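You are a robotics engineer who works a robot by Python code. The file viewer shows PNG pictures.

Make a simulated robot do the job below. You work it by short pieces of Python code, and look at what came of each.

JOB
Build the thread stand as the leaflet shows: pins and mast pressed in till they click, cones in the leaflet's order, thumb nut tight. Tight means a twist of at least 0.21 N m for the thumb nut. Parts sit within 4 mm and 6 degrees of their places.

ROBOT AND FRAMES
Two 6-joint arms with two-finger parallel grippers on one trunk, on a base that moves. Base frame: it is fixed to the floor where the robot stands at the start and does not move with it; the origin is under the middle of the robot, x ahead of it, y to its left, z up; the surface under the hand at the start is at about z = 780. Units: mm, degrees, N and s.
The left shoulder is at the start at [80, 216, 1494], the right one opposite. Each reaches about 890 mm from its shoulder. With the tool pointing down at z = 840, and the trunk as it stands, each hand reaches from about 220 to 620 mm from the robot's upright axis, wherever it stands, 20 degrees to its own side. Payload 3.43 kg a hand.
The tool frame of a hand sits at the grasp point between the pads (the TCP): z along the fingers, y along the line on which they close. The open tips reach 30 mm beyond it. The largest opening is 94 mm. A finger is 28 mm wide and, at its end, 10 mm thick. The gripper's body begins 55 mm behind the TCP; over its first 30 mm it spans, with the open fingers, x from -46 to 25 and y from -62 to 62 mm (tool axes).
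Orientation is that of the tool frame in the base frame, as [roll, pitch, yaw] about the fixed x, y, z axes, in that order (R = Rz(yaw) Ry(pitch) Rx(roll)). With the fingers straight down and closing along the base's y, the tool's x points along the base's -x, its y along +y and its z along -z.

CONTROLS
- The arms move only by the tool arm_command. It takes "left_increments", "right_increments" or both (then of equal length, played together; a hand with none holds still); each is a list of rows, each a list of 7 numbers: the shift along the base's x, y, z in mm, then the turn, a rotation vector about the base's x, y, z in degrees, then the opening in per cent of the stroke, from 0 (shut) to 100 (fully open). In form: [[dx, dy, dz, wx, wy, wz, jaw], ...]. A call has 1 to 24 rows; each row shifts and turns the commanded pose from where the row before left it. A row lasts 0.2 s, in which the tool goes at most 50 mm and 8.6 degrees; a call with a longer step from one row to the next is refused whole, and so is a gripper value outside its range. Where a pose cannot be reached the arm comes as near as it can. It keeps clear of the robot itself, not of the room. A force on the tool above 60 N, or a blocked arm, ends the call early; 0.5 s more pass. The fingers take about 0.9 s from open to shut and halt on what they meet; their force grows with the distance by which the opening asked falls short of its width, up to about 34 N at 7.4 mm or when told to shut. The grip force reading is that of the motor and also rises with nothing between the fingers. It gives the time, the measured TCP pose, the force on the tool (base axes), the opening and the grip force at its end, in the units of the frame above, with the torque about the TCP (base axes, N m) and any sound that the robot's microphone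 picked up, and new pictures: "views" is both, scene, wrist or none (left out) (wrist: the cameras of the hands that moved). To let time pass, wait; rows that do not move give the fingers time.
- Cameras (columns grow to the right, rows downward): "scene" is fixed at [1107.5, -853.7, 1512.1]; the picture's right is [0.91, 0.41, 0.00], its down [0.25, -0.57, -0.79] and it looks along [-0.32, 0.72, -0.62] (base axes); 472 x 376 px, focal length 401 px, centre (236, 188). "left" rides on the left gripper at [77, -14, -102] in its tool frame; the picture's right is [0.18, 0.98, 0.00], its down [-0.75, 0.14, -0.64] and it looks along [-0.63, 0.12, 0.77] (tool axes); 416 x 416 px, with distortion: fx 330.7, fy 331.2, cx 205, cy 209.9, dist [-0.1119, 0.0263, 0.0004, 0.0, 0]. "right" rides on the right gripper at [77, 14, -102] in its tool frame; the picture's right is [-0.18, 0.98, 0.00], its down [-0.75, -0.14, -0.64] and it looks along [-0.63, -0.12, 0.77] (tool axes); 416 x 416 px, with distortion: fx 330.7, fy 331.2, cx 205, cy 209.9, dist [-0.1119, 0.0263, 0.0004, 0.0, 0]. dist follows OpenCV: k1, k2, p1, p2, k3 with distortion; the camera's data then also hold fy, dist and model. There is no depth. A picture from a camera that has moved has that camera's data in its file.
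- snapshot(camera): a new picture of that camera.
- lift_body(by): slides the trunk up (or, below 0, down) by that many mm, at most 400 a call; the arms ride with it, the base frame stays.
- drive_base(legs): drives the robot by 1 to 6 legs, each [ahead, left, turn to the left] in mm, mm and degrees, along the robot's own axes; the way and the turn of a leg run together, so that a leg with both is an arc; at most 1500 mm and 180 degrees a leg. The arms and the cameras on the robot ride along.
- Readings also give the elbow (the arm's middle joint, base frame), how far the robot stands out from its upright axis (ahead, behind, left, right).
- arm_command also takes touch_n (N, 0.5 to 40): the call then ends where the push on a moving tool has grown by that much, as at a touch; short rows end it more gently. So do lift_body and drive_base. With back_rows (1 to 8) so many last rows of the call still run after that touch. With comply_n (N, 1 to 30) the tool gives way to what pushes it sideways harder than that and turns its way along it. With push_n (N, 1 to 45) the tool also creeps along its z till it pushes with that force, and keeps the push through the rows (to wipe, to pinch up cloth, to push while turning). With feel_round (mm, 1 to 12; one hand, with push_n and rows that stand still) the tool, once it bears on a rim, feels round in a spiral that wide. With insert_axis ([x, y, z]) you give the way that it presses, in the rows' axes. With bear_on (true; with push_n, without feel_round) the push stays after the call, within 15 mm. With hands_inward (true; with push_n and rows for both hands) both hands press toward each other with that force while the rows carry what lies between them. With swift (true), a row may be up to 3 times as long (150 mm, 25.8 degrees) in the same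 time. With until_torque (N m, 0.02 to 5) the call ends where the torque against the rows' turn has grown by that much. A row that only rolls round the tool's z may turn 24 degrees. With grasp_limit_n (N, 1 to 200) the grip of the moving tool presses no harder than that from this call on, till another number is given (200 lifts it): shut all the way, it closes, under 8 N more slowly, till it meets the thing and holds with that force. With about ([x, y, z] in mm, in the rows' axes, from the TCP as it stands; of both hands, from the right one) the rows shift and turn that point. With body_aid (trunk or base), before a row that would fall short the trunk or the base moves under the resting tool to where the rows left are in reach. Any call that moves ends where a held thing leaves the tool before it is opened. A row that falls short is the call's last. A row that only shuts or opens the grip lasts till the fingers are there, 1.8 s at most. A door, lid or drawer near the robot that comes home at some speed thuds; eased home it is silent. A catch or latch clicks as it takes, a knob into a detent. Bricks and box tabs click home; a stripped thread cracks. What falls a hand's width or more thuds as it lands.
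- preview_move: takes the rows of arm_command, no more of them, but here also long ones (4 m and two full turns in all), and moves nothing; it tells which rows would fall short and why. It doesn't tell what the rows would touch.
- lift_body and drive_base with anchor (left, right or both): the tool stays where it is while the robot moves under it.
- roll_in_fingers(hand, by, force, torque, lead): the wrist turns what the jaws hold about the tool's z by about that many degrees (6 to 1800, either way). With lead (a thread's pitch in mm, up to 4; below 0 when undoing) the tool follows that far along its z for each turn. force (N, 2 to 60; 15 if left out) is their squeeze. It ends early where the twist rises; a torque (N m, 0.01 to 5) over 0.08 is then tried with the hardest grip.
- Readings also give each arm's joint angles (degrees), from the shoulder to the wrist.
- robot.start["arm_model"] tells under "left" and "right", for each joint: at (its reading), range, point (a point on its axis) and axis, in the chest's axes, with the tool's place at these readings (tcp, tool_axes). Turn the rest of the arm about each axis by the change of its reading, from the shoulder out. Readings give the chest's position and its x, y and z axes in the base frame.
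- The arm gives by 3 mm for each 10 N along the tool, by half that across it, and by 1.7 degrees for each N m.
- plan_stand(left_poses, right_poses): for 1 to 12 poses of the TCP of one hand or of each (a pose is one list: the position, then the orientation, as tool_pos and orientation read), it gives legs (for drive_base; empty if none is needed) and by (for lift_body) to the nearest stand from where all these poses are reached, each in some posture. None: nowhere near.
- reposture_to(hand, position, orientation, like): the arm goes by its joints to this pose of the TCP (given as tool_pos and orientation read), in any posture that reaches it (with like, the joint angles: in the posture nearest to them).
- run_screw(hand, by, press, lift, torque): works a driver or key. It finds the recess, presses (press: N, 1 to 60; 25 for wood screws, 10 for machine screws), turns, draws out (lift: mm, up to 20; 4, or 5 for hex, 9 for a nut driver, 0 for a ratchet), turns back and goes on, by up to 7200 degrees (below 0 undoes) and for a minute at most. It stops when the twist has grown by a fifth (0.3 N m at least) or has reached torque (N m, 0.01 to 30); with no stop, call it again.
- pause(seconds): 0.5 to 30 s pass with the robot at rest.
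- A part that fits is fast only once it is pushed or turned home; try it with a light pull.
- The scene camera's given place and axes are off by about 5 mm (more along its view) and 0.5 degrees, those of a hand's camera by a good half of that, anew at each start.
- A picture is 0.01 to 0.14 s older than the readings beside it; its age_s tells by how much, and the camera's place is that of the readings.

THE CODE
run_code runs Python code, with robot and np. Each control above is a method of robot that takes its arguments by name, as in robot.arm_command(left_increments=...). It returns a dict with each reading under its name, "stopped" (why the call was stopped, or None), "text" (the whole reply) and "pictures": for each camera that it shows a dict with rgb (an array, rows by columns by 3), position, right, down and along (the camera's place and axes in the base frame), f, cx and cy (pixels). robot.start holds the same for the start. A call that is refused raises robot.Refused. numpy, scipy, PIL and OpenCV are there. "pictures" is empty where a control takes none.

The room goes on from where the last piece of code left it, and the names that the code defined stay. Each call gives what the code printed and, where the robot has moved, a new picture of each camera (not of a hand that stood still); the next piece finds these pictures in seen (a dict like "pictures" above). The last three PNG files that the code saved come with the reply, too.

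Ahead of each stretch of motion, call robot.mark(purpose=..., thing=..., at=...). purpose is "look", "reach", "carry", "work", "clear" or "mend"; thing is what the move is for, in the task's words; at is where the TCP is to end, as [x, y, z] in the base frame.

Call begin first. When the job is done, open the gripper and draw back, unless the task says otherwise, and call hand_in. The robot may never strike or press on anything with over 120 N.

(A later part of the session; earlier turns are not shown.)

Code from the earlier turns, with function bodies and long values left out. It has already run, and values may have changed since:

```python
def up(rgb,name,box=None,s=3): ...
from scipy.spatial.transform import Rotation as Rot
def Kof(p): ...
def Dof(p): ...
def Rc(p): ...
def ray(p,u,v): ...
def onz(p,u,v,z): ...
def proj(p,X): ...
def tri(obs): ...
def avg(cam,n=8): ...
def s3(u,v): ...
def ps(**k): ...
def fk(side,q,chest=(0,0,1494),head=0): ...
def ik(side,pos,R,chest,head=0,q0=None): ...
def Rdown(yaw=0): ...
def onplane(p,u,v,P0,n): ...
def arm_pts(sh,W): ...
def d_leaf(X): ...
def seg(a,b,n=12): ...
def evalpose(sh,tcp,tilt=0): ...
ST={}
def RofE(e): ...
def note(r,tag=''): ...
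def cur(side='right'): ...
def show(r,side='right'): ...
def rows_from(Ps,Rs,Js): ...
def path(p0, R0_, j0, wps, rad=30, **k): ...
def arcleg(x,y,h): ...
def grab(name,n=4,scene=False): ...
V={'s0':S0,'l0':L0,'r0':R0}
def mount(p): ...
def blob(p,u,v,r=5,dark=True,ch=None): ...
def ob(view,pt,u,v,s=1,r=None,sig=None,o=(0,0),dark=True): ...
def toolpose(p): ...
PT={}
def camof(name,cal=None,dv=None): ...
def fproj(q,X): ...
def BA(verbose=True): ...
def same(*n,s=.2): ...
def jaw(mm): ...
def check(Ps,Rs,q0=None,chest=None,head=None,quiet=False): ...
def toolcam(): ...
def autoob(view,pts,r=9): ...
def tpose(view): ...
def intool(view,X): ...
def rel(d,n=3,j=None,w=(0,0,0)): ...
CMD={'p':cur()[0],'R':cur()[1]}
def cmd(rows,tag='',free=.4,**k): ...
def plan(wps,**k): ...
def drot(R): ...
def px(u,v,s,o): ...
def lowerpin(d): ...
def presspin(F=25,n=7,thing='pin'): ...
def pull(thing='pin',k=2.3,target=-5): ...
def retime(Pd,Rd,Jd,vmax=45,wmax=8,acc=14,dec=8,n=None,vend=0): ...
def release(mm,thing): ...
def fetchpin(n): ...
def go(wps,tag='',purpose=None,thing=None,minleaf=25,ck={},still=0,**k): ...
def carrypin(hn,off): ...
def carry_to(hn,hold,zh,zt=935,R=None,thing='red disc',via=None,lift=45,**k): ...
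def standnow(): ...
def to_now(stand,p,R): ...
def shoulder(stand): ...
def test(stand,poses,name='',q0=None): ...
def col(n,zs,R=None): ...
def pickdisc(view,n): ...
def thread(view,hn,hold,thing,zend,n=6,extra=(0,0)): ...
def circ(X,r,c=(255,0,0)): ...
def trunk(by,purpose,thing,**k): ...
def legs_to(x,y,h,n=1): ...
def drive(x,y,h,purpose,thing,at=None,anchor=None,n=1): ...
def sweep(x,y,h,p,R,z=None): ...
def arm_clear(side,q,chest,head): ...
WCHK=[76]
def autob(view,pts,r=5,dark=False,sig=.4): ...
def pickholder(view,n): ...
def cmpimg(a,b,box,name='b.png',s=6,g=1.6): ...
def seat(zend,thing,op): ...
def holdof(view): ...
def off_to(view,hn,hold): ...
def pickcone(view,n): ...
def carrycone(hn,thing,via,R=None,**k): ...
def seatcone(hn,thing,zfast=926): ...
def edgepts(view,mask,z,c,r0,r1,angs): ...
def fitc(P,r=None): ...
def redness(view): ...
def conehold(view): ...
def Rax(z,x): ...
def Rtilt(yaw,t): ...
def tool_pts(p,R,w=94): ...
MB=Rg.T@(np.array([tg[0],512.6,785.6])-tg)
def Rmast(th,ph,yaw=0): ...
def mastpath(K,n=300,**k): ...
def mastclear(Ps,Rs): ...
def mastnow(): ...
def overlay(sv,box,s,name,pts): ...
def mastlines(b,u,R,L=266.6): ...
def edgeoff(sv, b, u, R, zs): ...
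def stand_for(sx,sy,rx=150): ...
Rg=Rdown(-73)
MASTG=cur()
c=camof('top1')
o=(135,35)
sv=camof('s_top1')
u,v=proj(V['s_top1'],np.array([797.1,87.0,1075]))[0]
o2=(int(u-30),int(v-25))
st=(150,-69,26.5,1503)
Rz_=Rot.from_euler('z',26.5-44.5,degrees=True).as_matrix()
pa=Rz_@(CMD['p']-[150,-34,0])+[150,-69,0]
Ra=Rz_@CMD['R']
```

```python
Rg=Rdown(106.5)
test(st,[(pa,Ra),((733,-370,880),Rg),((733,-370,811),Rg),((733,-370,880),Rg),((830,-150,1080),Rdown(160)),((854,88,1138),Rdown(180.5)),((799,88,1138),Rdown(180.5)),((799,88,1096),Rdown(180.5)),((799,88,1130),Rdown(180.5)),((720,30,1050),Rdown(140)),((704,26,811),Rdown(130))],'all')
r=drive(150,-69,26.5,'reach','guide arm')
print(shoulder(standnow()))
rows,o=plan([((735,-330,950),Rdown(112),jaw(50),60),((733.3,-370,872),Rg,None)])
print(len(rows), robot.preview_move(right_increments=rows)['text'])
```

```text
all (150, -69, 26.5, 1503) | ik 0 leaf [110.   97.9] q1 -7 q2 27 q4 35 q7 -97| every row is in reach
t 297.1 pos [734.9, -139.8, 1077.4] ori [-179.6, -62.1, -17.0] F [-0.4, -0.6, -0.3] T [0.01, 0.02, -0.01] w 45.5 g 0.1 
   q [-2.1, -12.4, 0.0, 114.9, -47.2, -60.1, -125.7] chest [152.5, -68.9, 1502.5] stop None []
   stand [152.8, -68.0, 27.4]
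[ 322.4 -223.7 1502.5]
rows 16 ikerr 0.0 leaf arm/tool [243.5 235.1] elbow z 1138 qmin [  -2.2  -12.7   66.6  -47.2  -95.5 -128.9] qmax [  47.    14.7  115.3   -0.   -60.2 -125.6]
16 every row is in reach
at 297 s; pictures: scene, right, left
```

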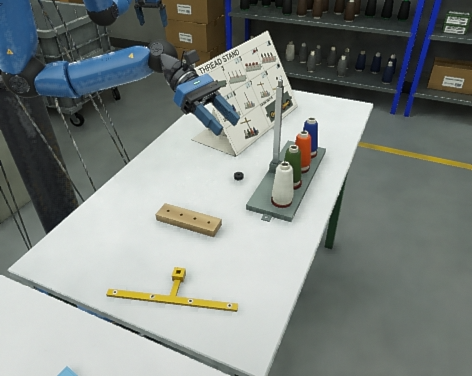

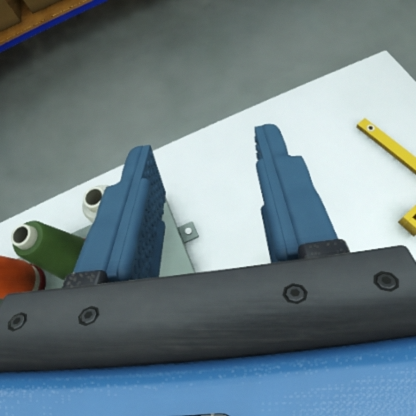

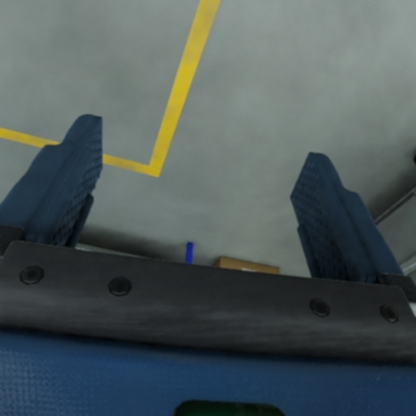

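```python
r=go([((735,-330,950),Rdown(112),jaw(50),60),((733.3,-370,866),Rg,None)],'over hub','reach','guide arm',still=1)
grab('g1',6,scene=True)
c=camof('g1'); print(fproj(c,PT['hub']))
up(V['g1']['rgb'],'a.png',None,2.2)
u,v=fproj(c,PT['hub'])[0]
up(V['g1']['rgb'],'b.png',(int(u-45),int(v-45),int(u+45),int(v+45)),10); OG=(int(u-45),int(v-45))
```

```text
rows 17 ikerr 0.0 leaf arm/tool [243.5 235.1] elbow z 1138 qmin [  -2.2  -12.7   65.   -47.2  -95.9 -128.9] qmax [  47.    15.   115.3   -0.   -60.2 -125.6]
t 300.8 pos [733.2, -369.1, 863.3] ori [179.9, 0.0, -73.5] F [-0.8, 0.3, 0.7] T [0.0, 0.03, 0.02] w 49.5 g 0.0 
   q [46.9, 15.6, 0.0, 63.9, -0.1, -79.7, -126.2] chest [150.3, -68.1, 1502.6] stop None ["right joints allow a turn about the tool's z of: [290.0, -40.0]"]
[[207.2 125.5]]
at 301 s; pictures: scene, right, a.png, b.png
```

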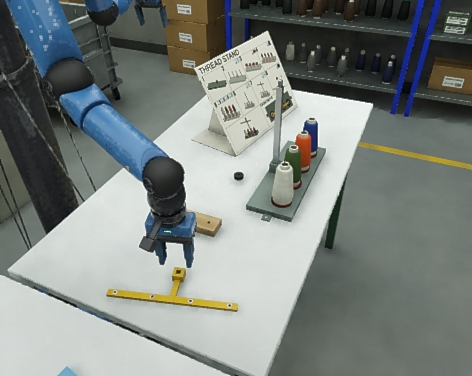

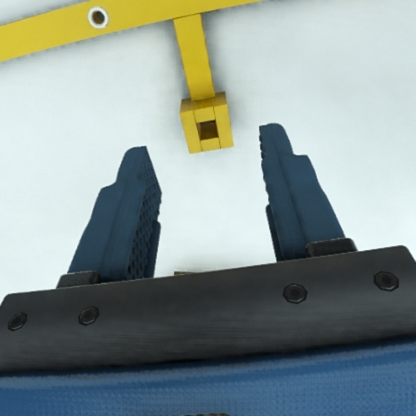

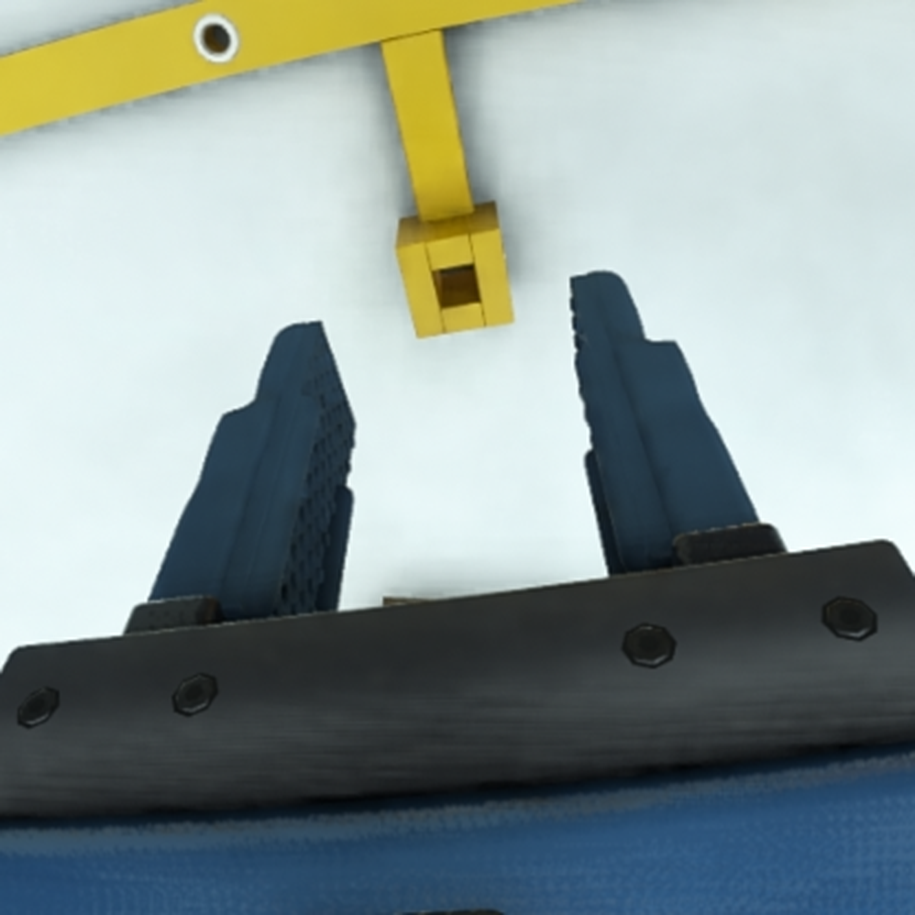

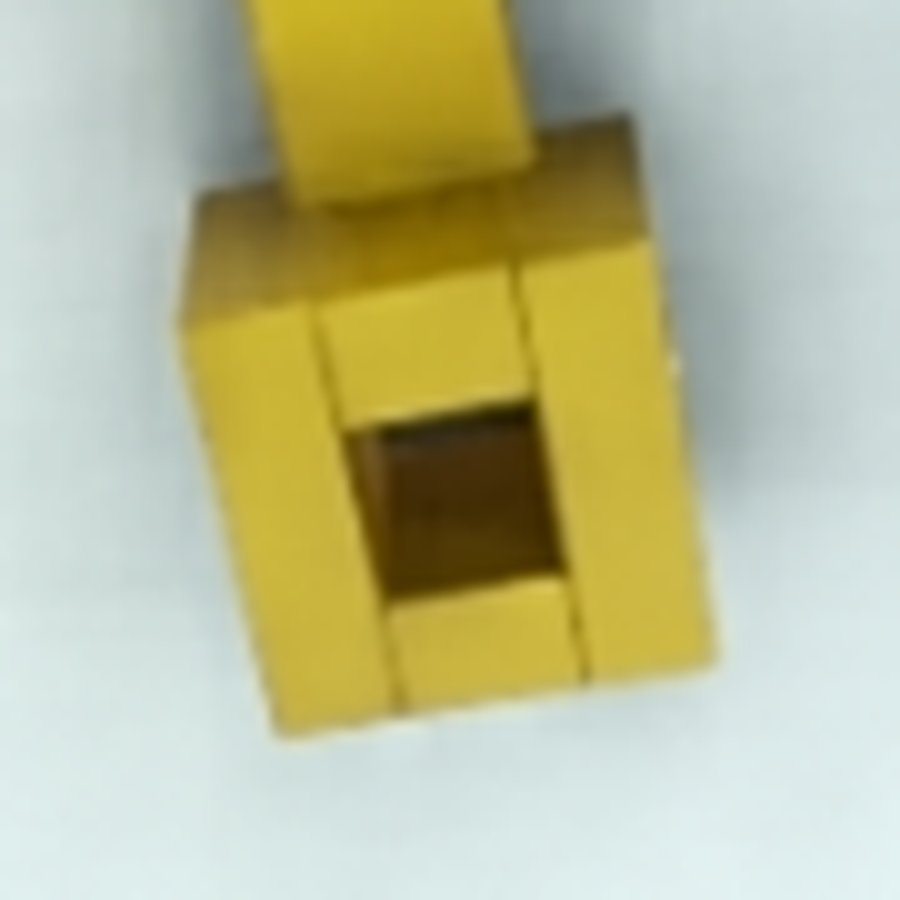

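```python
c=camof('g1')
cor=[(177,326),(651,240),(720,663),(278,741)]; hole=[(343,431),(536,398),(567,573),(387,604)]
for z in [794,796,798,800]:
    P=np.array([onz(c,*px(u,v,10,OG),z) for u,v in cor]);H=np.array([onz(c,*px(u,v,10,OG),z) for u,v in hole])
    print(z,P.mean(0),H.mean(0),np.linalg.norm(P-np.roll(P,1,0),axis=1),np.linalg.norm(H-np.roll(H,1,0),axis=1),[round(np.degrees(np.arctan2(*(P[i]-P[i-1])[[1,0]])),1) for i in range(4)])
print('bottom',[onz(c,*px(u,v,10,OG),778) for u,v in [(198,192),(632,116)]], 'top',[onz(c,*px(u,v,10,OG),796) for u,v in cor[:2]])
print('eyelet',onz(c,*px(216,38,2.2,(0,0)),784.5),PT['e3'])
print('bar edge',[onz(c,*px(u,v,2.2,(0,0)),784.5) for u,v in [(0,134),(560,3)]])
print(tpose('g1')[0],CMD['p'])
```

```text
794 [ 732.9 -366.7  794. ] [ 732.8 -366.6  794. ] [26.1 25.8 25.8 26.1] [10.9 10.7 10.8 10.4] [np.float64(-73.9), np.float64(-163.5), np.float64(106.8), np.float64(17.1)]
796 [ 733.  -367.7  796. ] [ 732.9 -367.6  796. ] [25.8 25.5 25.5 25.8] [10.7 10.6 10.6 10.2] [np.float64(-73.9), np.float64(-163.5), np.float64(106.8), np.float64(17.1)]
798 [ 733.2 -368.7  798. ] [ 733.  -368.6  798. ] [25.5 25.2 25.2 25.4] [10.6 10.5 10.5 10.1] [np.float64(-73.9), np.float64(-163.5), np.float64(106.8), np.float64(17.1)]
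800 [ 733.3 -369.7  800. ] [ 733.2 -369.5  800. ] [25.2 24.8 24.9 25.1] [10.5 10.3 10.4 10. ] [np.float64(-73.9), np.float64(-163.5), np.float64(106.8), np.float64(17.1)]
bottom [array([ 748.8, -376.9,  778. ]), array([ 724.6, -383.8,  778. ])] top [array([ 748.9, -376.4,  796. ]), array([ 724.5, -383.6,  796. ])]
eyelet [ 791.8 -417.8  784.5] [ 792.6 -420.7  784.5]
bar edge [array([ 847. , -393.5,  784.5]), array([ 717.1, -431.5,  784.5])]
[ 733.2 -369.1  863.3] [ 733.3 -369.6  864.9]
at 301 s; pictures: none, as the robot has not moved
```

```python
tgt=np.array([733.0,-367.7,812.8])
robot.mark(purpose='reach',thing='guide arm',at=[float(a) for a in tgt])
d=tgt-CMD['p']
rows=rel(d,4,j=jaw(42))+[[0,0,0,0,0,0,jaw(42)]]
r=cmd(rows,'down to hub')
r=cmd([[0,0,0,0,0,0,0]],'grip hub')
grab('g2',6)
up(V['g2']['rgb'],'a.png',None,2.2)
```

```text
t 302.2 pos [732.8, -368.7, 812.9] ori [179.9, -0.1, -73.5] F [-0.3, 0.7, -0.3] T [-0.03, -0.01, 0.0] w 42.4 g 0.0 
   q [46.6, 20.2, 0.0, 46.9, -0.1, -67.3, -125.9] chest [150.1, -67.9, 1502.6] stop None ["right joints allow a turn about the tool's z of: [290.0, -40.0]"]
t 303.4 pos [732.5, -368.9, 813.4] ori [179.9, -0.1, -73.5] F [-0.5, 0.2, 0.7] T [0.0, -0.07, 0.05] w 25.2 g 33.9 
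   q [46.7, 20.1, 0.0, 47.2, -0.1, -67.5, -125.9] chest [150.3, -68.0, 1502.6] stop None ["right joints allow a turn about the tool's z of: [290.0, -40.0]"]
at 303 s; pictures: scene, right, a.png
```

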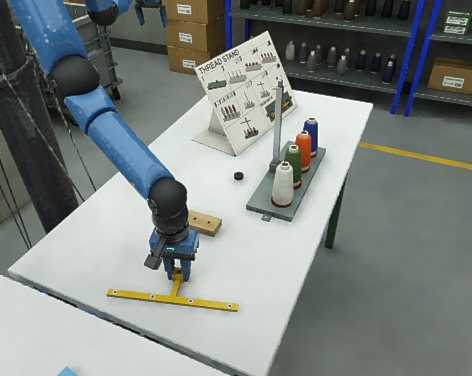

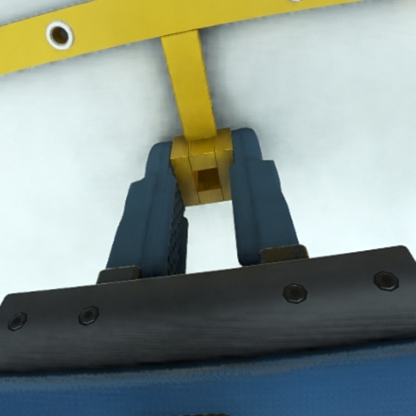

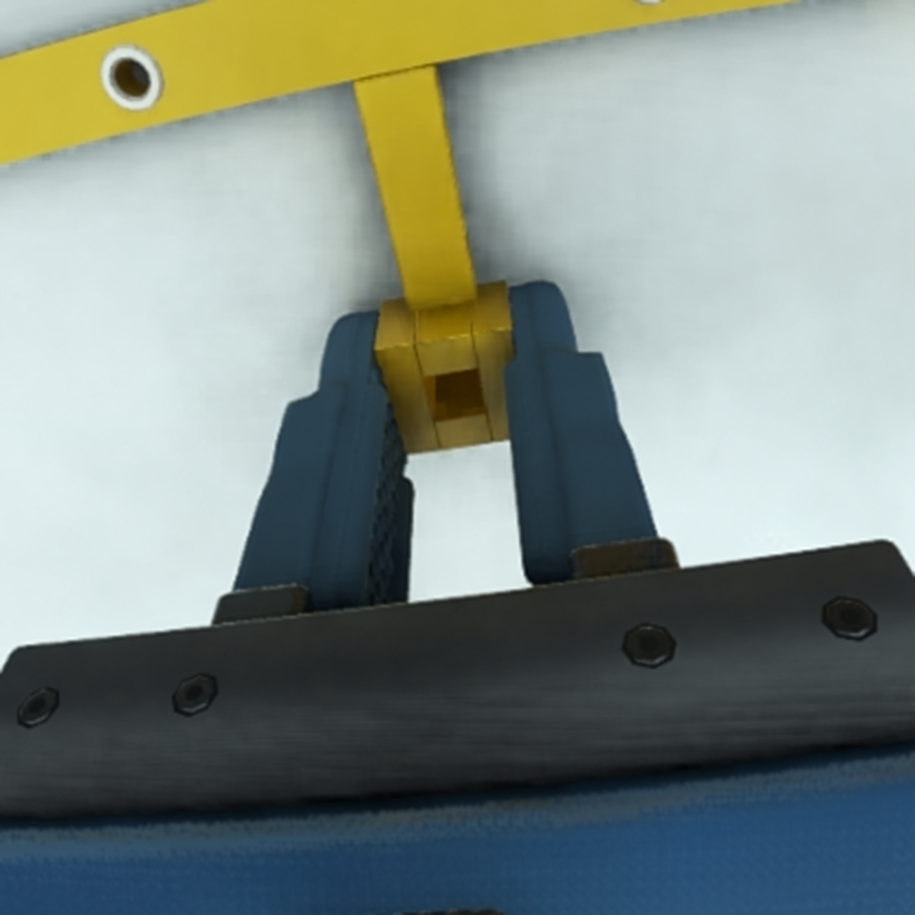

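```python
OH=(165,120)
up(V['g2']['rgb'],'b.png',(165,120,255,215),10)
Rp=Rdown(180.5)
WCHK[0]=26
p0=CMD['p']
wps=[(p0+[0,0,60],None,0,40),((835,-170,1075),Rdown(160),None,90),((849,88,1138),Rp,None)]
r=go(wps,'carry guide','carry','guide arm',still=2,vmax=42)
grab('g3',6,scene=True)
up(V['g3']['rgb'],'a.png',None,2.2)
up(V['g3']['rgb'],'c.png',(165,120,255,265),7)
```

```text
rows 19 ikerr 0.0 leaf arm/tool [292.1 325.5] elbow z 1162 qmin [  -3.    14.9   47.1   -0.1 -111.5 -153.2] qmax [  46.8   48.9   82.7    0.   -67.2 -125.7]
t 307.7 pos [846.8, 91.4, 1139.8] ori [-179.7, -0.1, 0.3] F [0.0, 0.7, -1.2] T [0.04, 0.02, -0.01] w 25.2 g 34.1 
   q [-3.4, 49.1, 0.0, 56.8, 0.3, -105.8, -149.6] chest [150.5, -68.0, 1502.6] stop None ["right joints allow a turn about the tool's z of: [320.0, -20.0]"]
at 308 s; pictures: scene, right, b.png, a.png, c.png
```

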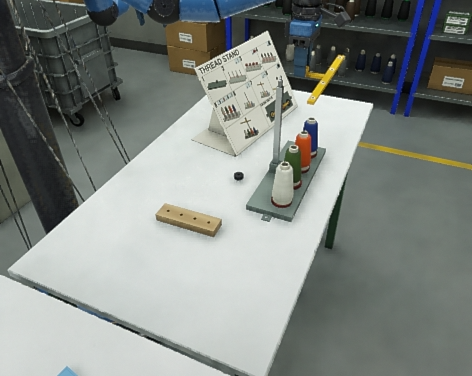

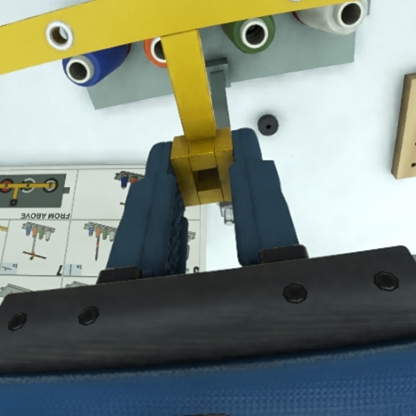

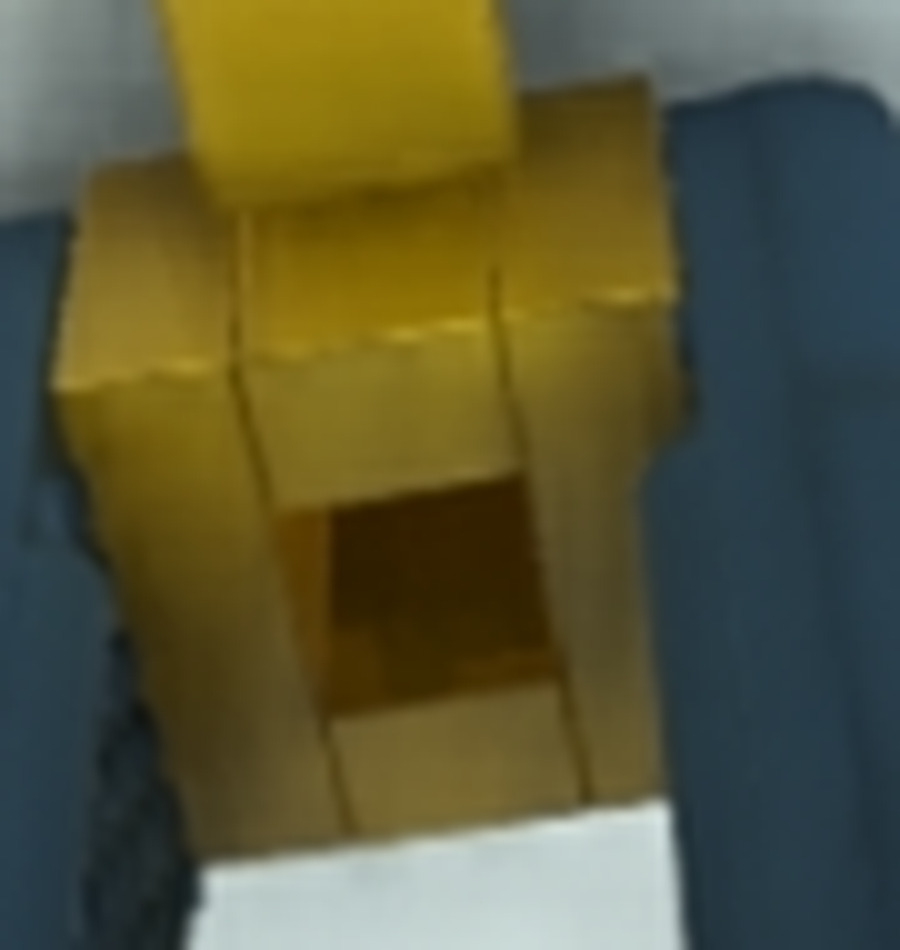

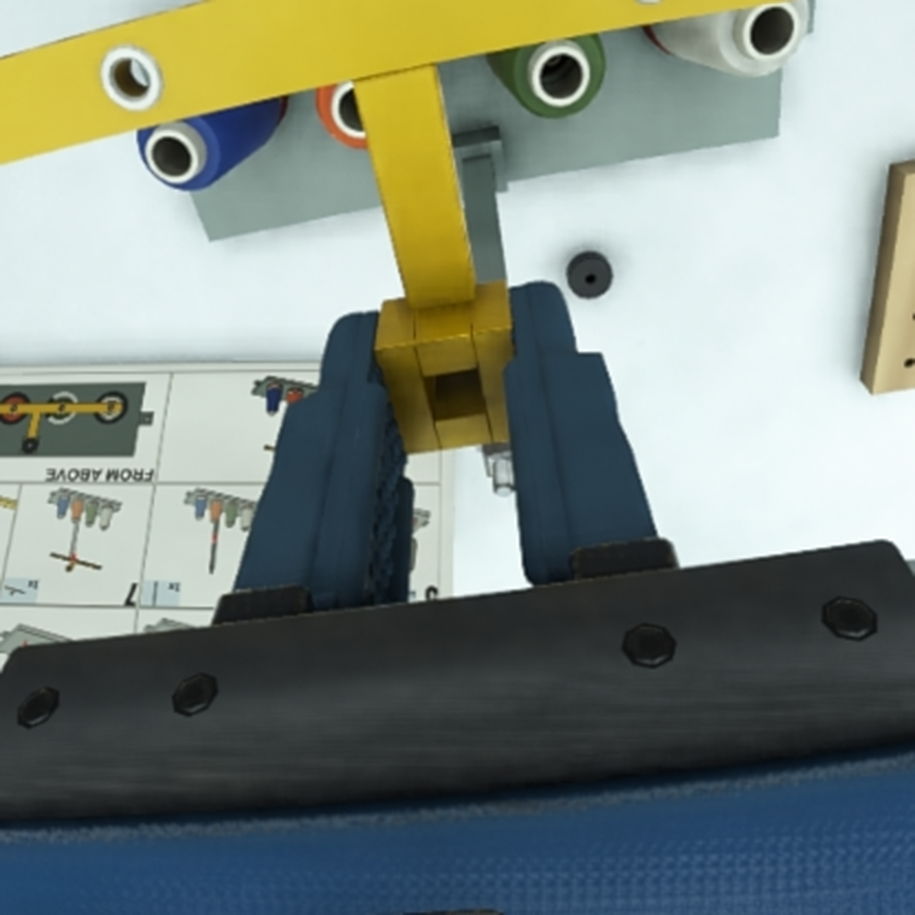

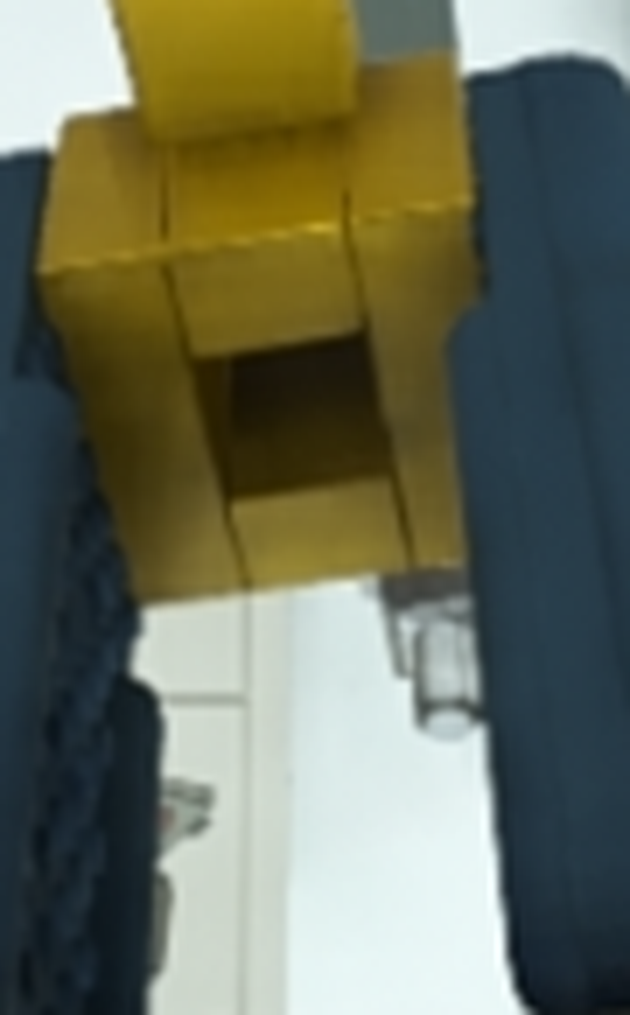

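```python
up(V['g3']['rgb'],'a.png',(210,195,245,235),24)
tc=toolcam()
def tool_on(u,v,z):
    d=ray(tc,u,v);o=np.array(tc['position']);return o+d*(z-o[2])/d[2]
for z in [15,16.5,18]:
    H=np.array([tool_on(*px(u,v,7,OH),z) for u,v in [(193,361),(366,330),(392,476),(229,503)]])
    E=np.array([tool_on(*px(u,v,7,OH),z) for u,v in [(40,273),(474,205)]])
    print(z,H.mean(0),np.linalg.norm(H-np.roll(H,1,0),axis=1),E,np.linalg.norm(E[0]-E[1]))
print('bottom',[tool_on(*px(u,v,7,OH),35) for u,v in [(66,117),(456,51)]])
print('bar edge',[tool_on(*px(u,v,2.2,(0,0)),28.5) for u,v in [(0,163),(790,3)]])
s1=(camof('top1'),*px(206,166,11,(135,35))); s2=(camof('g3'),*px(449,722,7,OH))
print(tri([s1,s2]))
for z in [1092,1094,1096,1098]: print(z,onz(*s1,z),onz(*s2,z))
print(tpose('g3'),CMD)
# cone tops as a check of this view
for nm,(u,v) in dict(h4=(172,155),h2=(561,75),h1=(773,29)).items(): print(nm,onz(camof('g3'),*px(u,v,2.2,(0,0)),917),PT[nm])
print('nut',onz(camof('g3'),*px(590,278,2.2,(0,0)),793),PT['nut'])
```

```text
15 [ 1.5 -0.3 15. ] [10.6 10.3 10.6 10.2] [[ 14.3 -12.8  15. ]
 [ 14.   12.2  15. ]] 24.99991582717457
16.5 [ 0.5 -0.5 16.5] [10.7 10.5 10.8 10.3] [[ 13.4 -13.1  16.5]
 [ 13.1  12.2  16.5]] 25.327631254842476
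18 [-0.5 -0.7 18. ] [10.8 10.6 10.9 10.5] [[ 12.6 -13.5  18. ]
 [ 12.3  12.2  18. ]] 25.655346682510388
bottom [array([ 13.8, -12.9,  35. ]), array([13.7, 12.4, 35. ])]
bar edge [array([ 57.8, -72.4,  28.5]), array([56.5, 63.5, 28.5])]
(array([ 797.2,   88. , 1096.6]), [array([-0.4,  0.1]), array([ 0.3, -0.1])])
1092 [ 802.7   89.2 1092. ] [ 793.    88.5 1092. ]
1094 [ 800.3   88.6 1094. ] [ 794.8   88.4 1094. ]
1096 [ 797.8   88.  1096. ] [ 796.6   88.2 1096. ]
1098 [ 795.4   87.3 1098. ] [ 798.4   88.1 1098. ]
(array([ 846.8,   91.4, 1139.8]), array([[ 1.,  0.,  0.],
       [ 0., -1.,  0.],
       [ 0., -0., -1.]])) {'p': array([ 848.1,   89.4, 1138.7]), 'R': array([[ 1.,  0.,  0.],
       [ 0., -1.,  0.],
       [ 0., -0., -1.]])}
h4 [856.5 217.1 917. ] [860.5 214.7 794.6]
h2 [856.7  46.6 917. ] [862.1  45.1 794.5]
h1 [861.2 -39.7 917. ] [863.  -39.8 794.5]
nut [700.9  28.1 793. ] [703.5  25.7 793. ]
at 308 s; pictures: a.png
```

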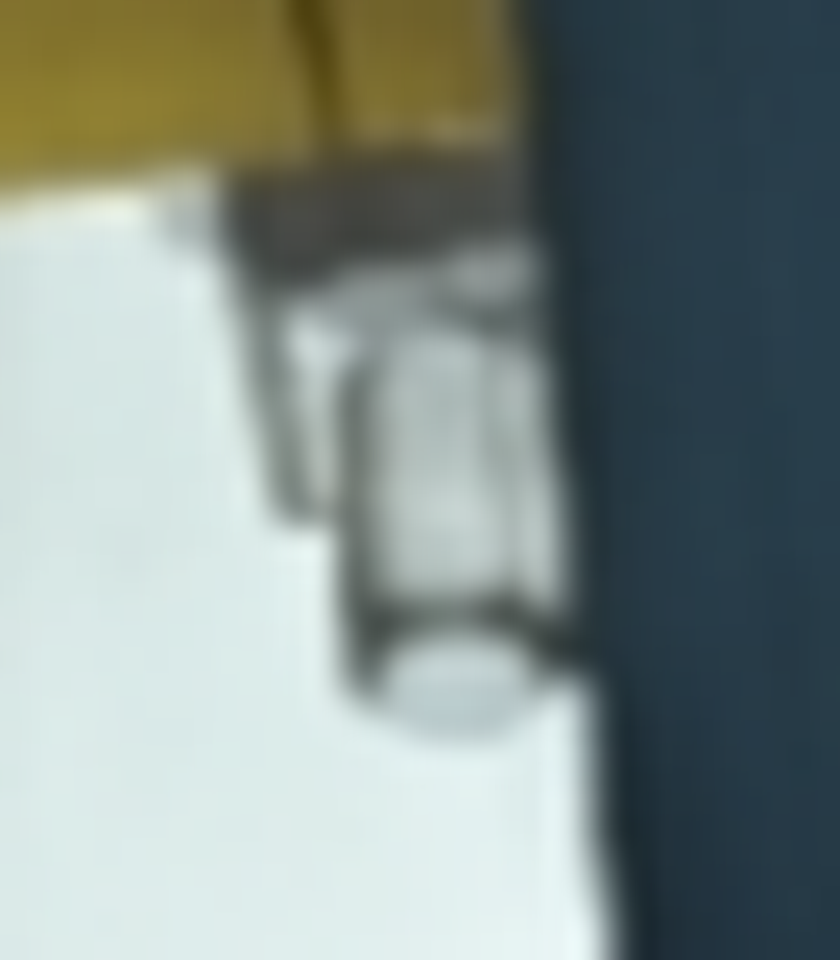

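```python
STUD=np.array([797.2,88.0,1096.6])
tgt=np.array([796.8,87.5,1136.5])
robot.mark(purpose='carry',thing='guide arm',at=[796.8,87.5,1101.0])
w=np.degrees(Rot.from_matrix(Rdown(180.4)@cur()[1].T).as_rotvec())*.6
r=cmd(rel(tgt-CMD['p'],5,w=w)+[[0,0,0,0,0,0,0]],'over stud')
grab('g4',6,scene=True)
t,R=cur();print('hub bottom',t+R@[.3,-.5,35],CMD['p'])
up(V['g4']['rgb'],'c.png',(165,120,255,265),7)
sv=V['s_g4'];u,v=proj(sv,np.array([797.1,87.0,1095]))[0]
up(sv['rgb'],'b.png',(int(u-30),int(v-30),int(u+30),int(v+25)),12)
```

```text
t 309.3 pos [798.3, 88.5, 1137.1] ori [179.9, 0.0, 0.7] F [0.8, 0.9, -1.3] T [0.0, 0.03, -0.01] w 25.2 g 34.0 
   q [-5.8, 40.5, 0.0, 72.7, -0.1, -113.2, -147.6] chest [150.6, -67.8, 1502.6] stop None ["right joints allow a turn about the tool's z of: [320.0, -20.0]"]
hub bottom [ 798.6   88.9 1102.1] [ 797.4   87.9 1136.7]
at 309 s; pictures: scene, right, c.png, b.png
```

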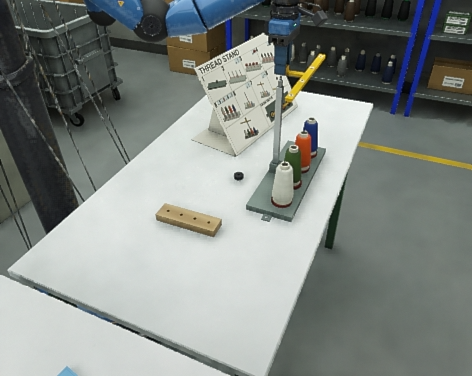

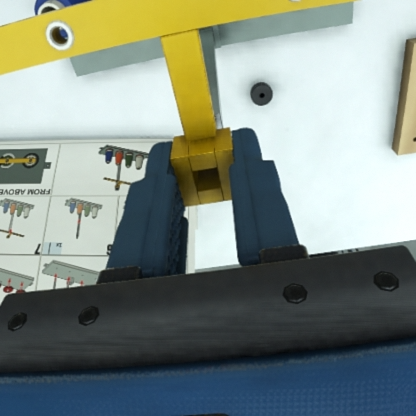

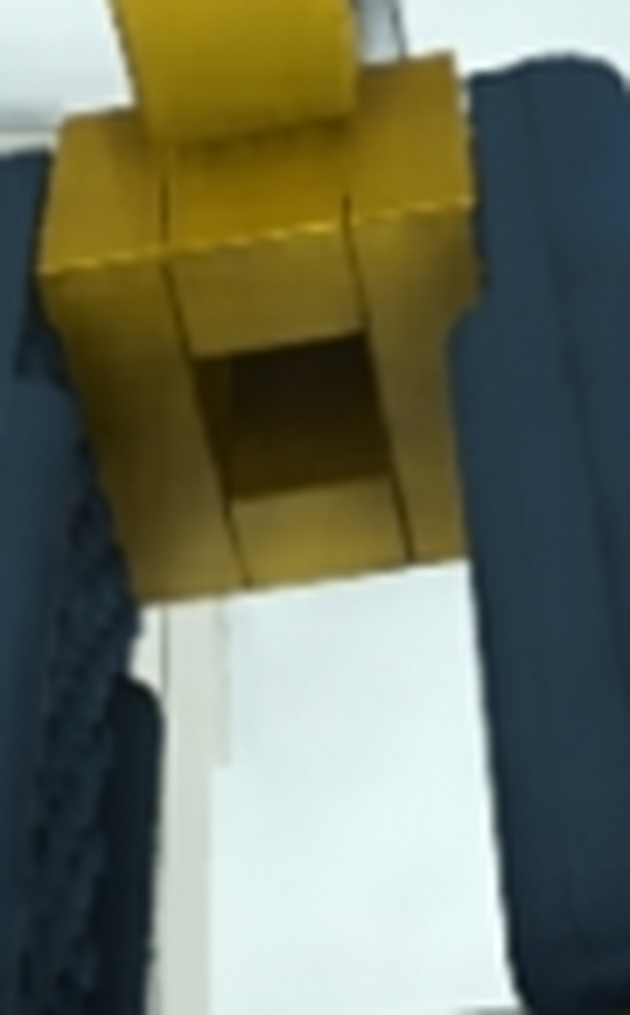

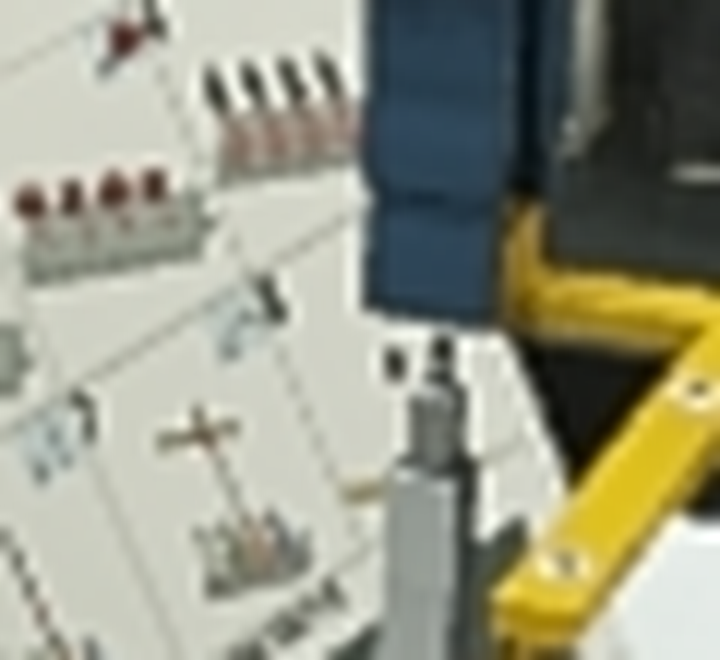

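```python
rows=[[-0.7,-0.45,-3,0,0,0,0],[-0.5,-0.3,-4,0,0,0,0]]+[[0,0,-4,0,0,0,0]]*7+[[0,0,-2.5,0,0,0,0]]*3
r=cmd(rows,'lower guide',free=0,touch_n=4)
t,R=cur();print('hub bottom',t+R@[.3,-.5,35],[l for l in r['text'].split('\n') if 'heard' in l])
grab('g5',6,scene=True)
up(V['g5']['rgb'],'c.png',(165,120,255,225),9)
sv=V['s_g5'];u,v=proj(sv,np.array([797.1,87.0,1095]))[0]
up(sv['rgb'],'b.png',(int(u-30),int(v-20),int(u+50),int(v+45)),10)
```

```text
t 312.1 pos [796.0, 87.3, 1101.5] ori [179.9, 0.0, 0.7] F [-1.4, 1.3, 0.7] T [0.03, 0.05, 0.03] w 25.2 g 34.1 
   q [-5.8, 38.5, 0.0, 69.9, 0.0, -108.3, -147.6] chest [150.6, -68.5, 1503.1] stop stopped in row 11 (right hand): the force on the tool changed by as much as was asked; the commanded pose now lies on the row's line, as far along as the tool got ["right joints allow a turn about the tool's z of: [320.0, -20.0]", "stopped in row 11 (right hand): the force on the tool changed by as much as was asked; the commanded pose now lies on the row's line, as far along as the tool got"]
hub bottom [ 796.3   87.7 1066.5] []
at 312 s; pictures: scene, right, c.png, b.png
```

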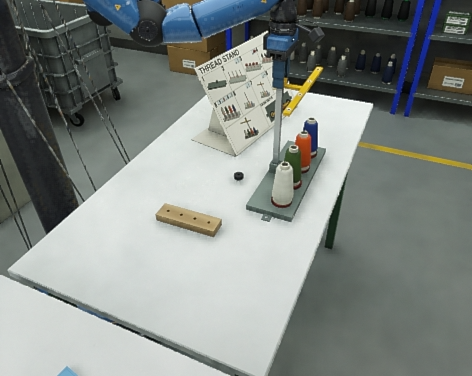

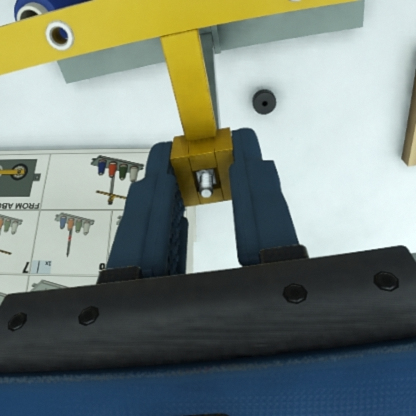

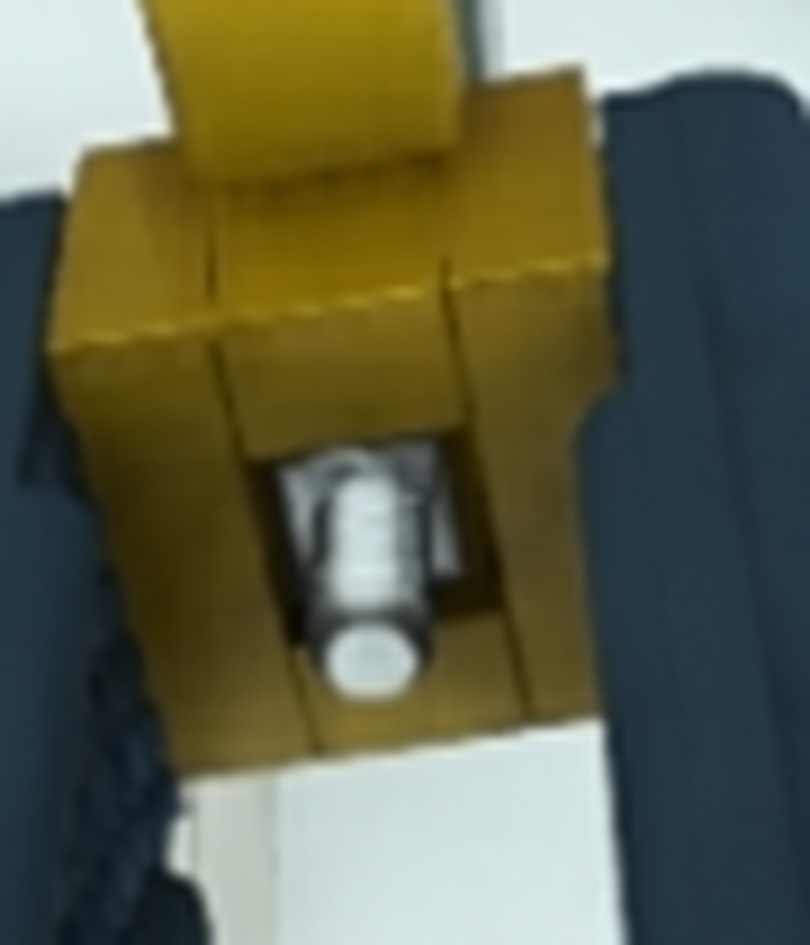

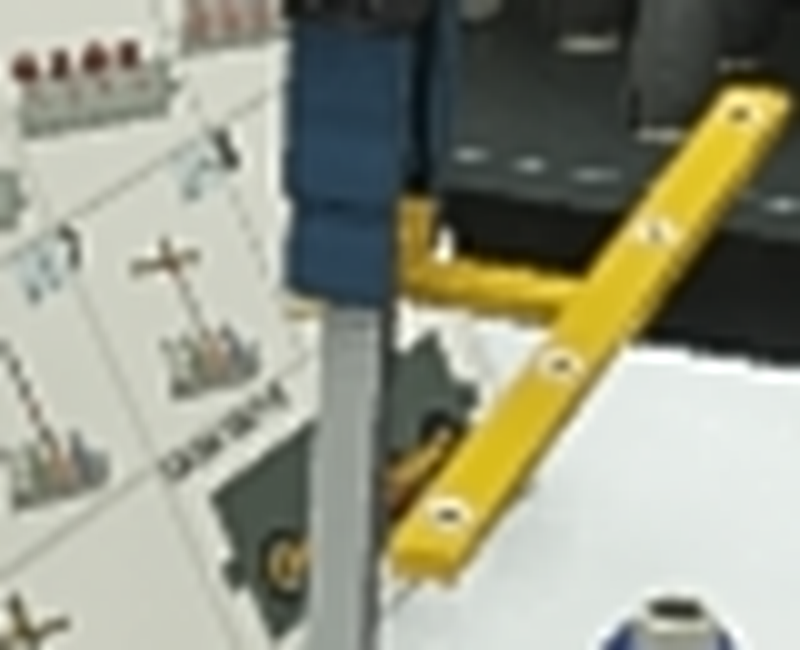

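```python
o_=np.array(tc['position']);d_=ray(tc,*px(372,662,9,OH));sp=o_+d_*(0.3-o_[0])/d_[0];t,R=cur();print('stud in tool',sp,t+R@sp)
def standpts():
    P=[]
    for z in np.arange(800,1097,6): P.append([797,88,z,11 if z<1066 else 18 if z<1085 else 3])
    for x in np.arange(810,862,5): P.append([x,88,1070,7])
    for y in np.arange(-50,226,5): P.append([862,y,1070,10])
    for k in ['h1','h2','h3','h4']:
        for z in np.arange(810,915,8): P.append([PT[k][0],PT[k][1],z,28-(z-810)*.1])
    return np.array(P)
SP=standpts()
def handclear(p,R,w=46):
    X=(SP[:,:3]-p)@R; r=SP[:,3]
    def box(lo,hi): return (np.linalg.norm(np.maximum(np.maximum(np.array(lo)-X,X-np.array(hi)),0),axis=1)-r).min()
    body=box([-46,-62,-85],[25,62,-55]); cam=box([25,-20,-135],[105,45,-80])
    wr=(np.hypot(np.maximum(np.hypot(X[:,0],X[:,1])-50,0),np.maximum(np.maximum(X[:,2]+85,-260-X[:,2]),0))-r).min()
    fin=min(box([-14,w/2,-55],[14,w/2+16,31]),box([-14,-w/2-16,-55],[14,-w/2,31]))
    return np.array([body,cam,wr,fin])
Rn=Rdown(160)
wps=[((758,86,1102),None,None,20),((712,24,1058),Rdown(172),None,40),((703,26,864),Rn,None)]
Ps,Rs,Js=path(CMD['p'],CMD['R'],jaw(46),wps)
for p,R in zip(Ps,Rs): print(p,handclear(p,R))
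print(handclear(np.array([703,26,812.]),Rn))
rows=rows_from(Ps,Rs,Js);check(Ps,Rs);print(robot.preview_move(right_increments=rows)['text'])
```

```text
stud in tool [ 0.3 -0.9  7.3] [ 796.3   88.2 1094.2]
[ 796.    87.3 1101.5] [56.5 84.3 86.5  4.3]
[ 786.2   87.  1101.6] [56.6 82.6 86.6  4. ]
[ 764.4   84.3 1100.5] [55.9 80.5 85.5  9. ]
[ 741.7   64.  1086.4] [48.2 66.6 71.9 22.2]
[ 722.1   37.9 1064.4] [39.6 55.1 60.4 40. ]
[ 711.1   24.9 1029.5] [33.2 45.  47.2 52.8]
[708.9  24.7 990.1] [33.2 36.3 40.5 58.1]
[707.1  25.1 951.6] [40.  38.3 41.8 61.5]
[705.6  25.4 920.1] [39.8 42.2 42.8 62. ]
[704.5  25.7 895.5] [39.8 54.9 43.6 62.4]
[703.7  25.9 878. ] [39.8 58.3 44.1 62.7]
[703.2  26.  867.5] [39.8 54.9 44.5 62.9]
[703.  26. 864.] [39.8 53.7 44.6 62.9]
[39.8 44.7 44.6 62.9]
rows 12 ikerr 0.0 leaf arm/tool [131.4 103.9] elbow z 1167 qmin [  -7.3   16.7   58.4   -0.1 -113.1 -147.4] qmax [  -5.    38.5   90.2    0.   -77.6 -126.9]
every row is in reach
at 312 s; pictures: scene
```

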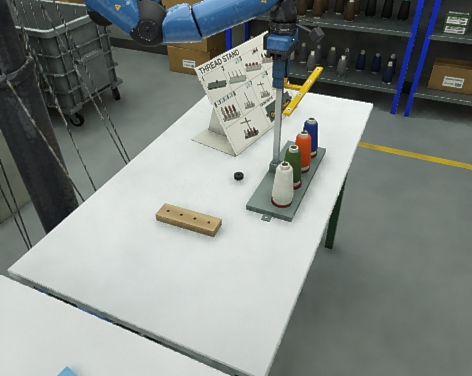

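```python
STUD5=sp.copy()
release(50,'guide arm'); WCHK[0]=50
print(ST['right_contact_force'])
r=go(wps,'over nut','reach','thumb nut',still=1)
grab('n1',6,scene=True)
c=camof('n1');u,v=fproj(c,PT['nut'])[0];ON=(int(u-45),int(v-45))
up(V['n1']['rgb'],'a.png',(ON[0],ON[1],ON[0]+90,ON[1]+90),10)
sv=V['s_n1'];u,v=proj(sv,np.array([797.1,87.0,1095]))[0]
up(sv['rgb'],'b.png',(int(u-30),int(v-20),int(u+50),int(v+45)),10)
```

```text
t 313.1 pos [795.3, 87.4, 1101.4] ori [179.9, 0.0, 0.7] F [-0.4, -0.5, -0.7] T [0.02, 0.03, -0.02] w 50.2 g 0.0 
   q [-5.8, 38.4, 0.0, 70.1, -0.1, -108.5, -147.6] chest [150.8, -68.8, 1503.1] stop None ["right joints allow a turn about the tool's z of: [320.0, -20.0]"]
[-0.4, -0.5, -0.7]
rows 12 ikerr 0.0 leaf arm/tool [131.4  98.8] elbow z 1167 qmin [  -7.4   16.7   58.4   -0.1 -113.1 -147.3] qmax [  -5.1   38.4   90.3    0.   -77.6 -126.9]
t 315.9 pos [702.0, 25.8, 864.4] ori [179.7, 0.0, -19.9] F [0.2, -0.2, 0.8] T [-0.01, 0.03, 0.0] w 50.2 g 0.0 
   q [-5.8, 19.2, 0.0, 58.5, -0.1, -77.9, -127.0] chest [150.9, -69.0, 1503.1] stop None ["right joints allow a turn about the tool's z of: [300.0, -40.0]"]
at 316 s; pictures: scene, right, a.png, b.png
```

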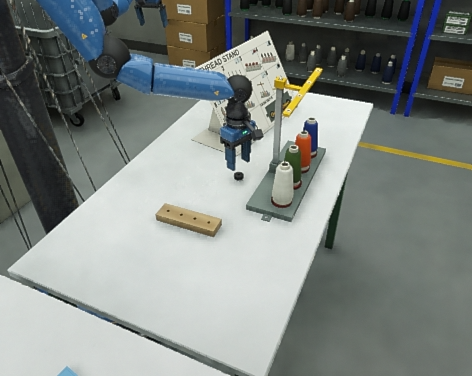

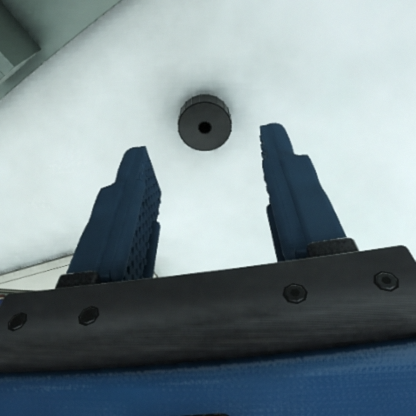

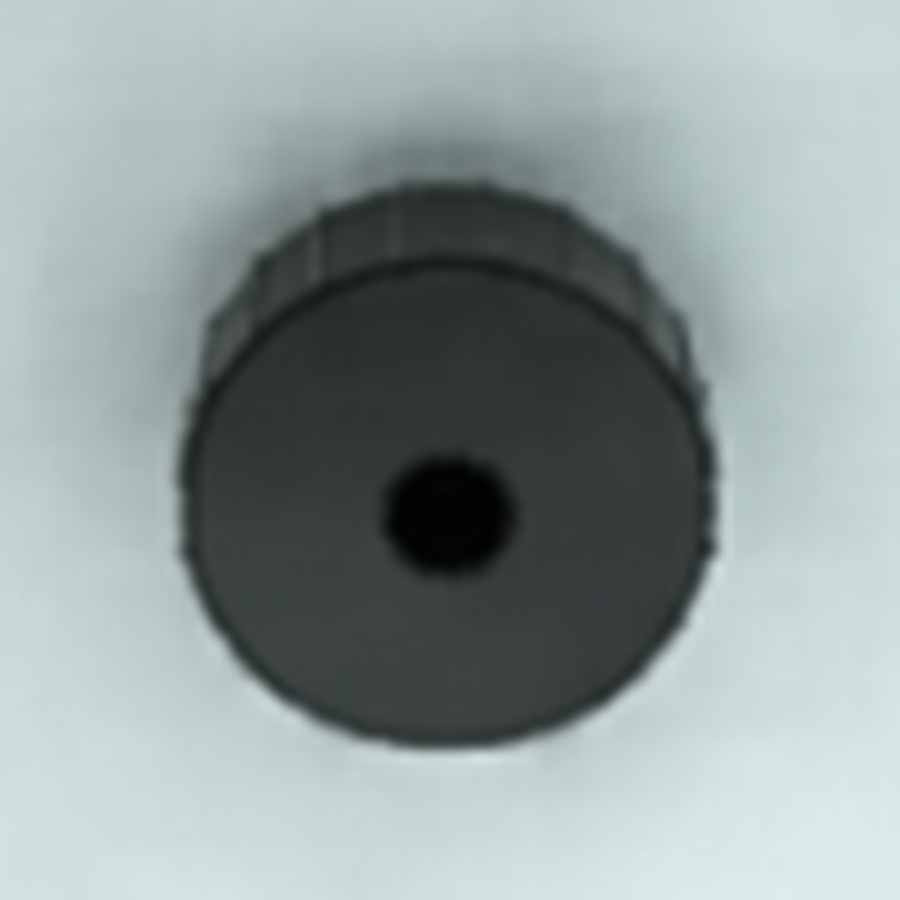

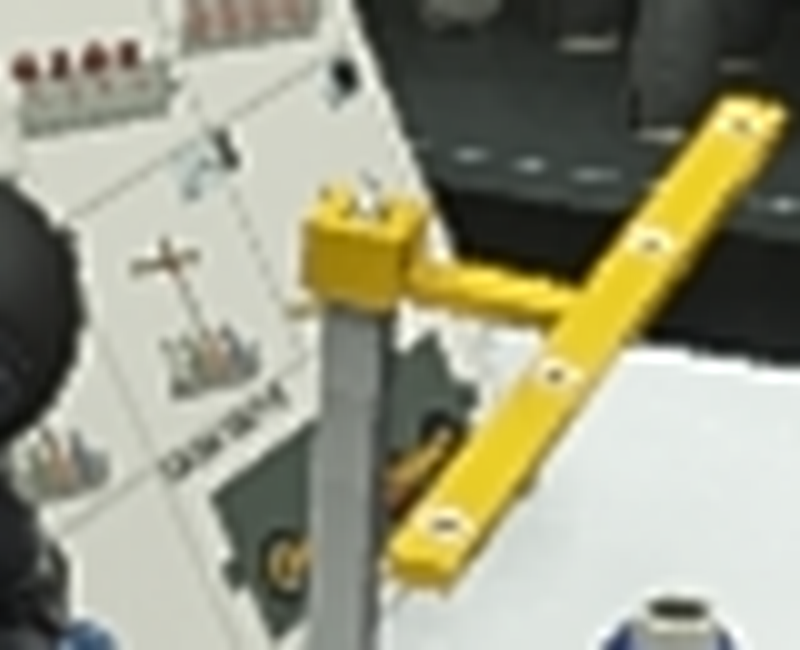

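```python
c=camof('n1')
rim=[(183,500),(450,257),(713,500),(450,748),(262,330),(640,335),(265,680),(640,675)]
for z in [790,792,794,796]:
    P=np.array([onz(c,*px(u,v,10,ON),z) for u,v in rim]); A=np.c_[2*P[:,:2],np.ones(len(P))];s=np.linalg.lstsq(A,(P[:,:2]**2).sum(1),rcond=None)[0];rr=np.sqrt(s[2]+s[0]**2+s[1]**2)
    hc=onz(c,*px(449,516,10,ON),z); a=onz(c,*px(450,257,10,ON),z)
    d=ray(c,*px(450,183,10,ON));o=np.array(c['position']);k=np.linalg.norm(a[:2]-o[:2])/np.linalg.norm(d[:2])
    print(z,s[:2],round(2*rr,1),'hole',hc,np.linalg.norm(onz(c,*px(383,516,10,ON),z)-onz(c,*px(515,516,10,ON),z)).round(1),'bottom z',(o+k*d)[2].round(1))
o1=(c,*px(449,516,10,ON))
ob5=[]
for vw in ['g3','g4','g5']:
    u,v=fproj(camof(vw),[701,28,793])[0]; u,v=blob(V[vw],u,v,3,True); ob5.append((camof(vw),u,v))
print(tri([o1]+ob5))
```

```text
790 [699.9  28.5] 30.3 hole [699.8  28.5 790. ] 7.5 bottom z 778.8
792 [700.7  28. ] 30.0 hole [700.6  28.1 792. ] 7.4 bottom z 780.9
794 [701.5  27.5] 29.6 hole [701.5  27.6 794. ] 7.4 bottom z 783.0
796 [702.4  27.1] 29.3 hole [702.3  27.1 796. ] 7.3 bottom z 785.2
(array([701.7,  27.8, 793.9]), [array([-0.5, -0.3]), array([ 0.1, -0.5]), array([0.1, 0.3]), array([-0.1,  0.5])])
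at 316 s; pictures: none, as the robot has not moved
```

```python
tgt=np.array([701.0,27.9,812.8])
robot.mark(purpose='reach',thing='thumb nut',at=[float(a) for a in tgt])
w=np.degrees(Rot.from_matrix(Rn@cur()[1].T).as_rotvec())*.5
r=cmd(rel(tgt-CMD['p'],4,j=jaw(44),w=w)+[[0,0,0,0,0,0,jaw(44)]],'down to nut')
grab('n2',6)
ON2=(160,125)
up(V['n2']['rgb'],'a.png',(160,125,255,220),10)
```

```text
t 317.3 pos [703.2, 25.0, 813.3] ori [179.7, 0.0, -19.9] F [-0.3, -0.2, 0.7] T [-0.03, 0.01, 0.02] w 43.8 g 0.1 
   q [-5.8, 24.9, 0.0, 39.6, -0.1, -64.6, -127.0] chest [150.6, -67.4, 1502.6] stop None ["right joints allow a turn about the tool's z of: [300.0, -40.0]"]
at 317 s; pictures: scene, right, a.png
```

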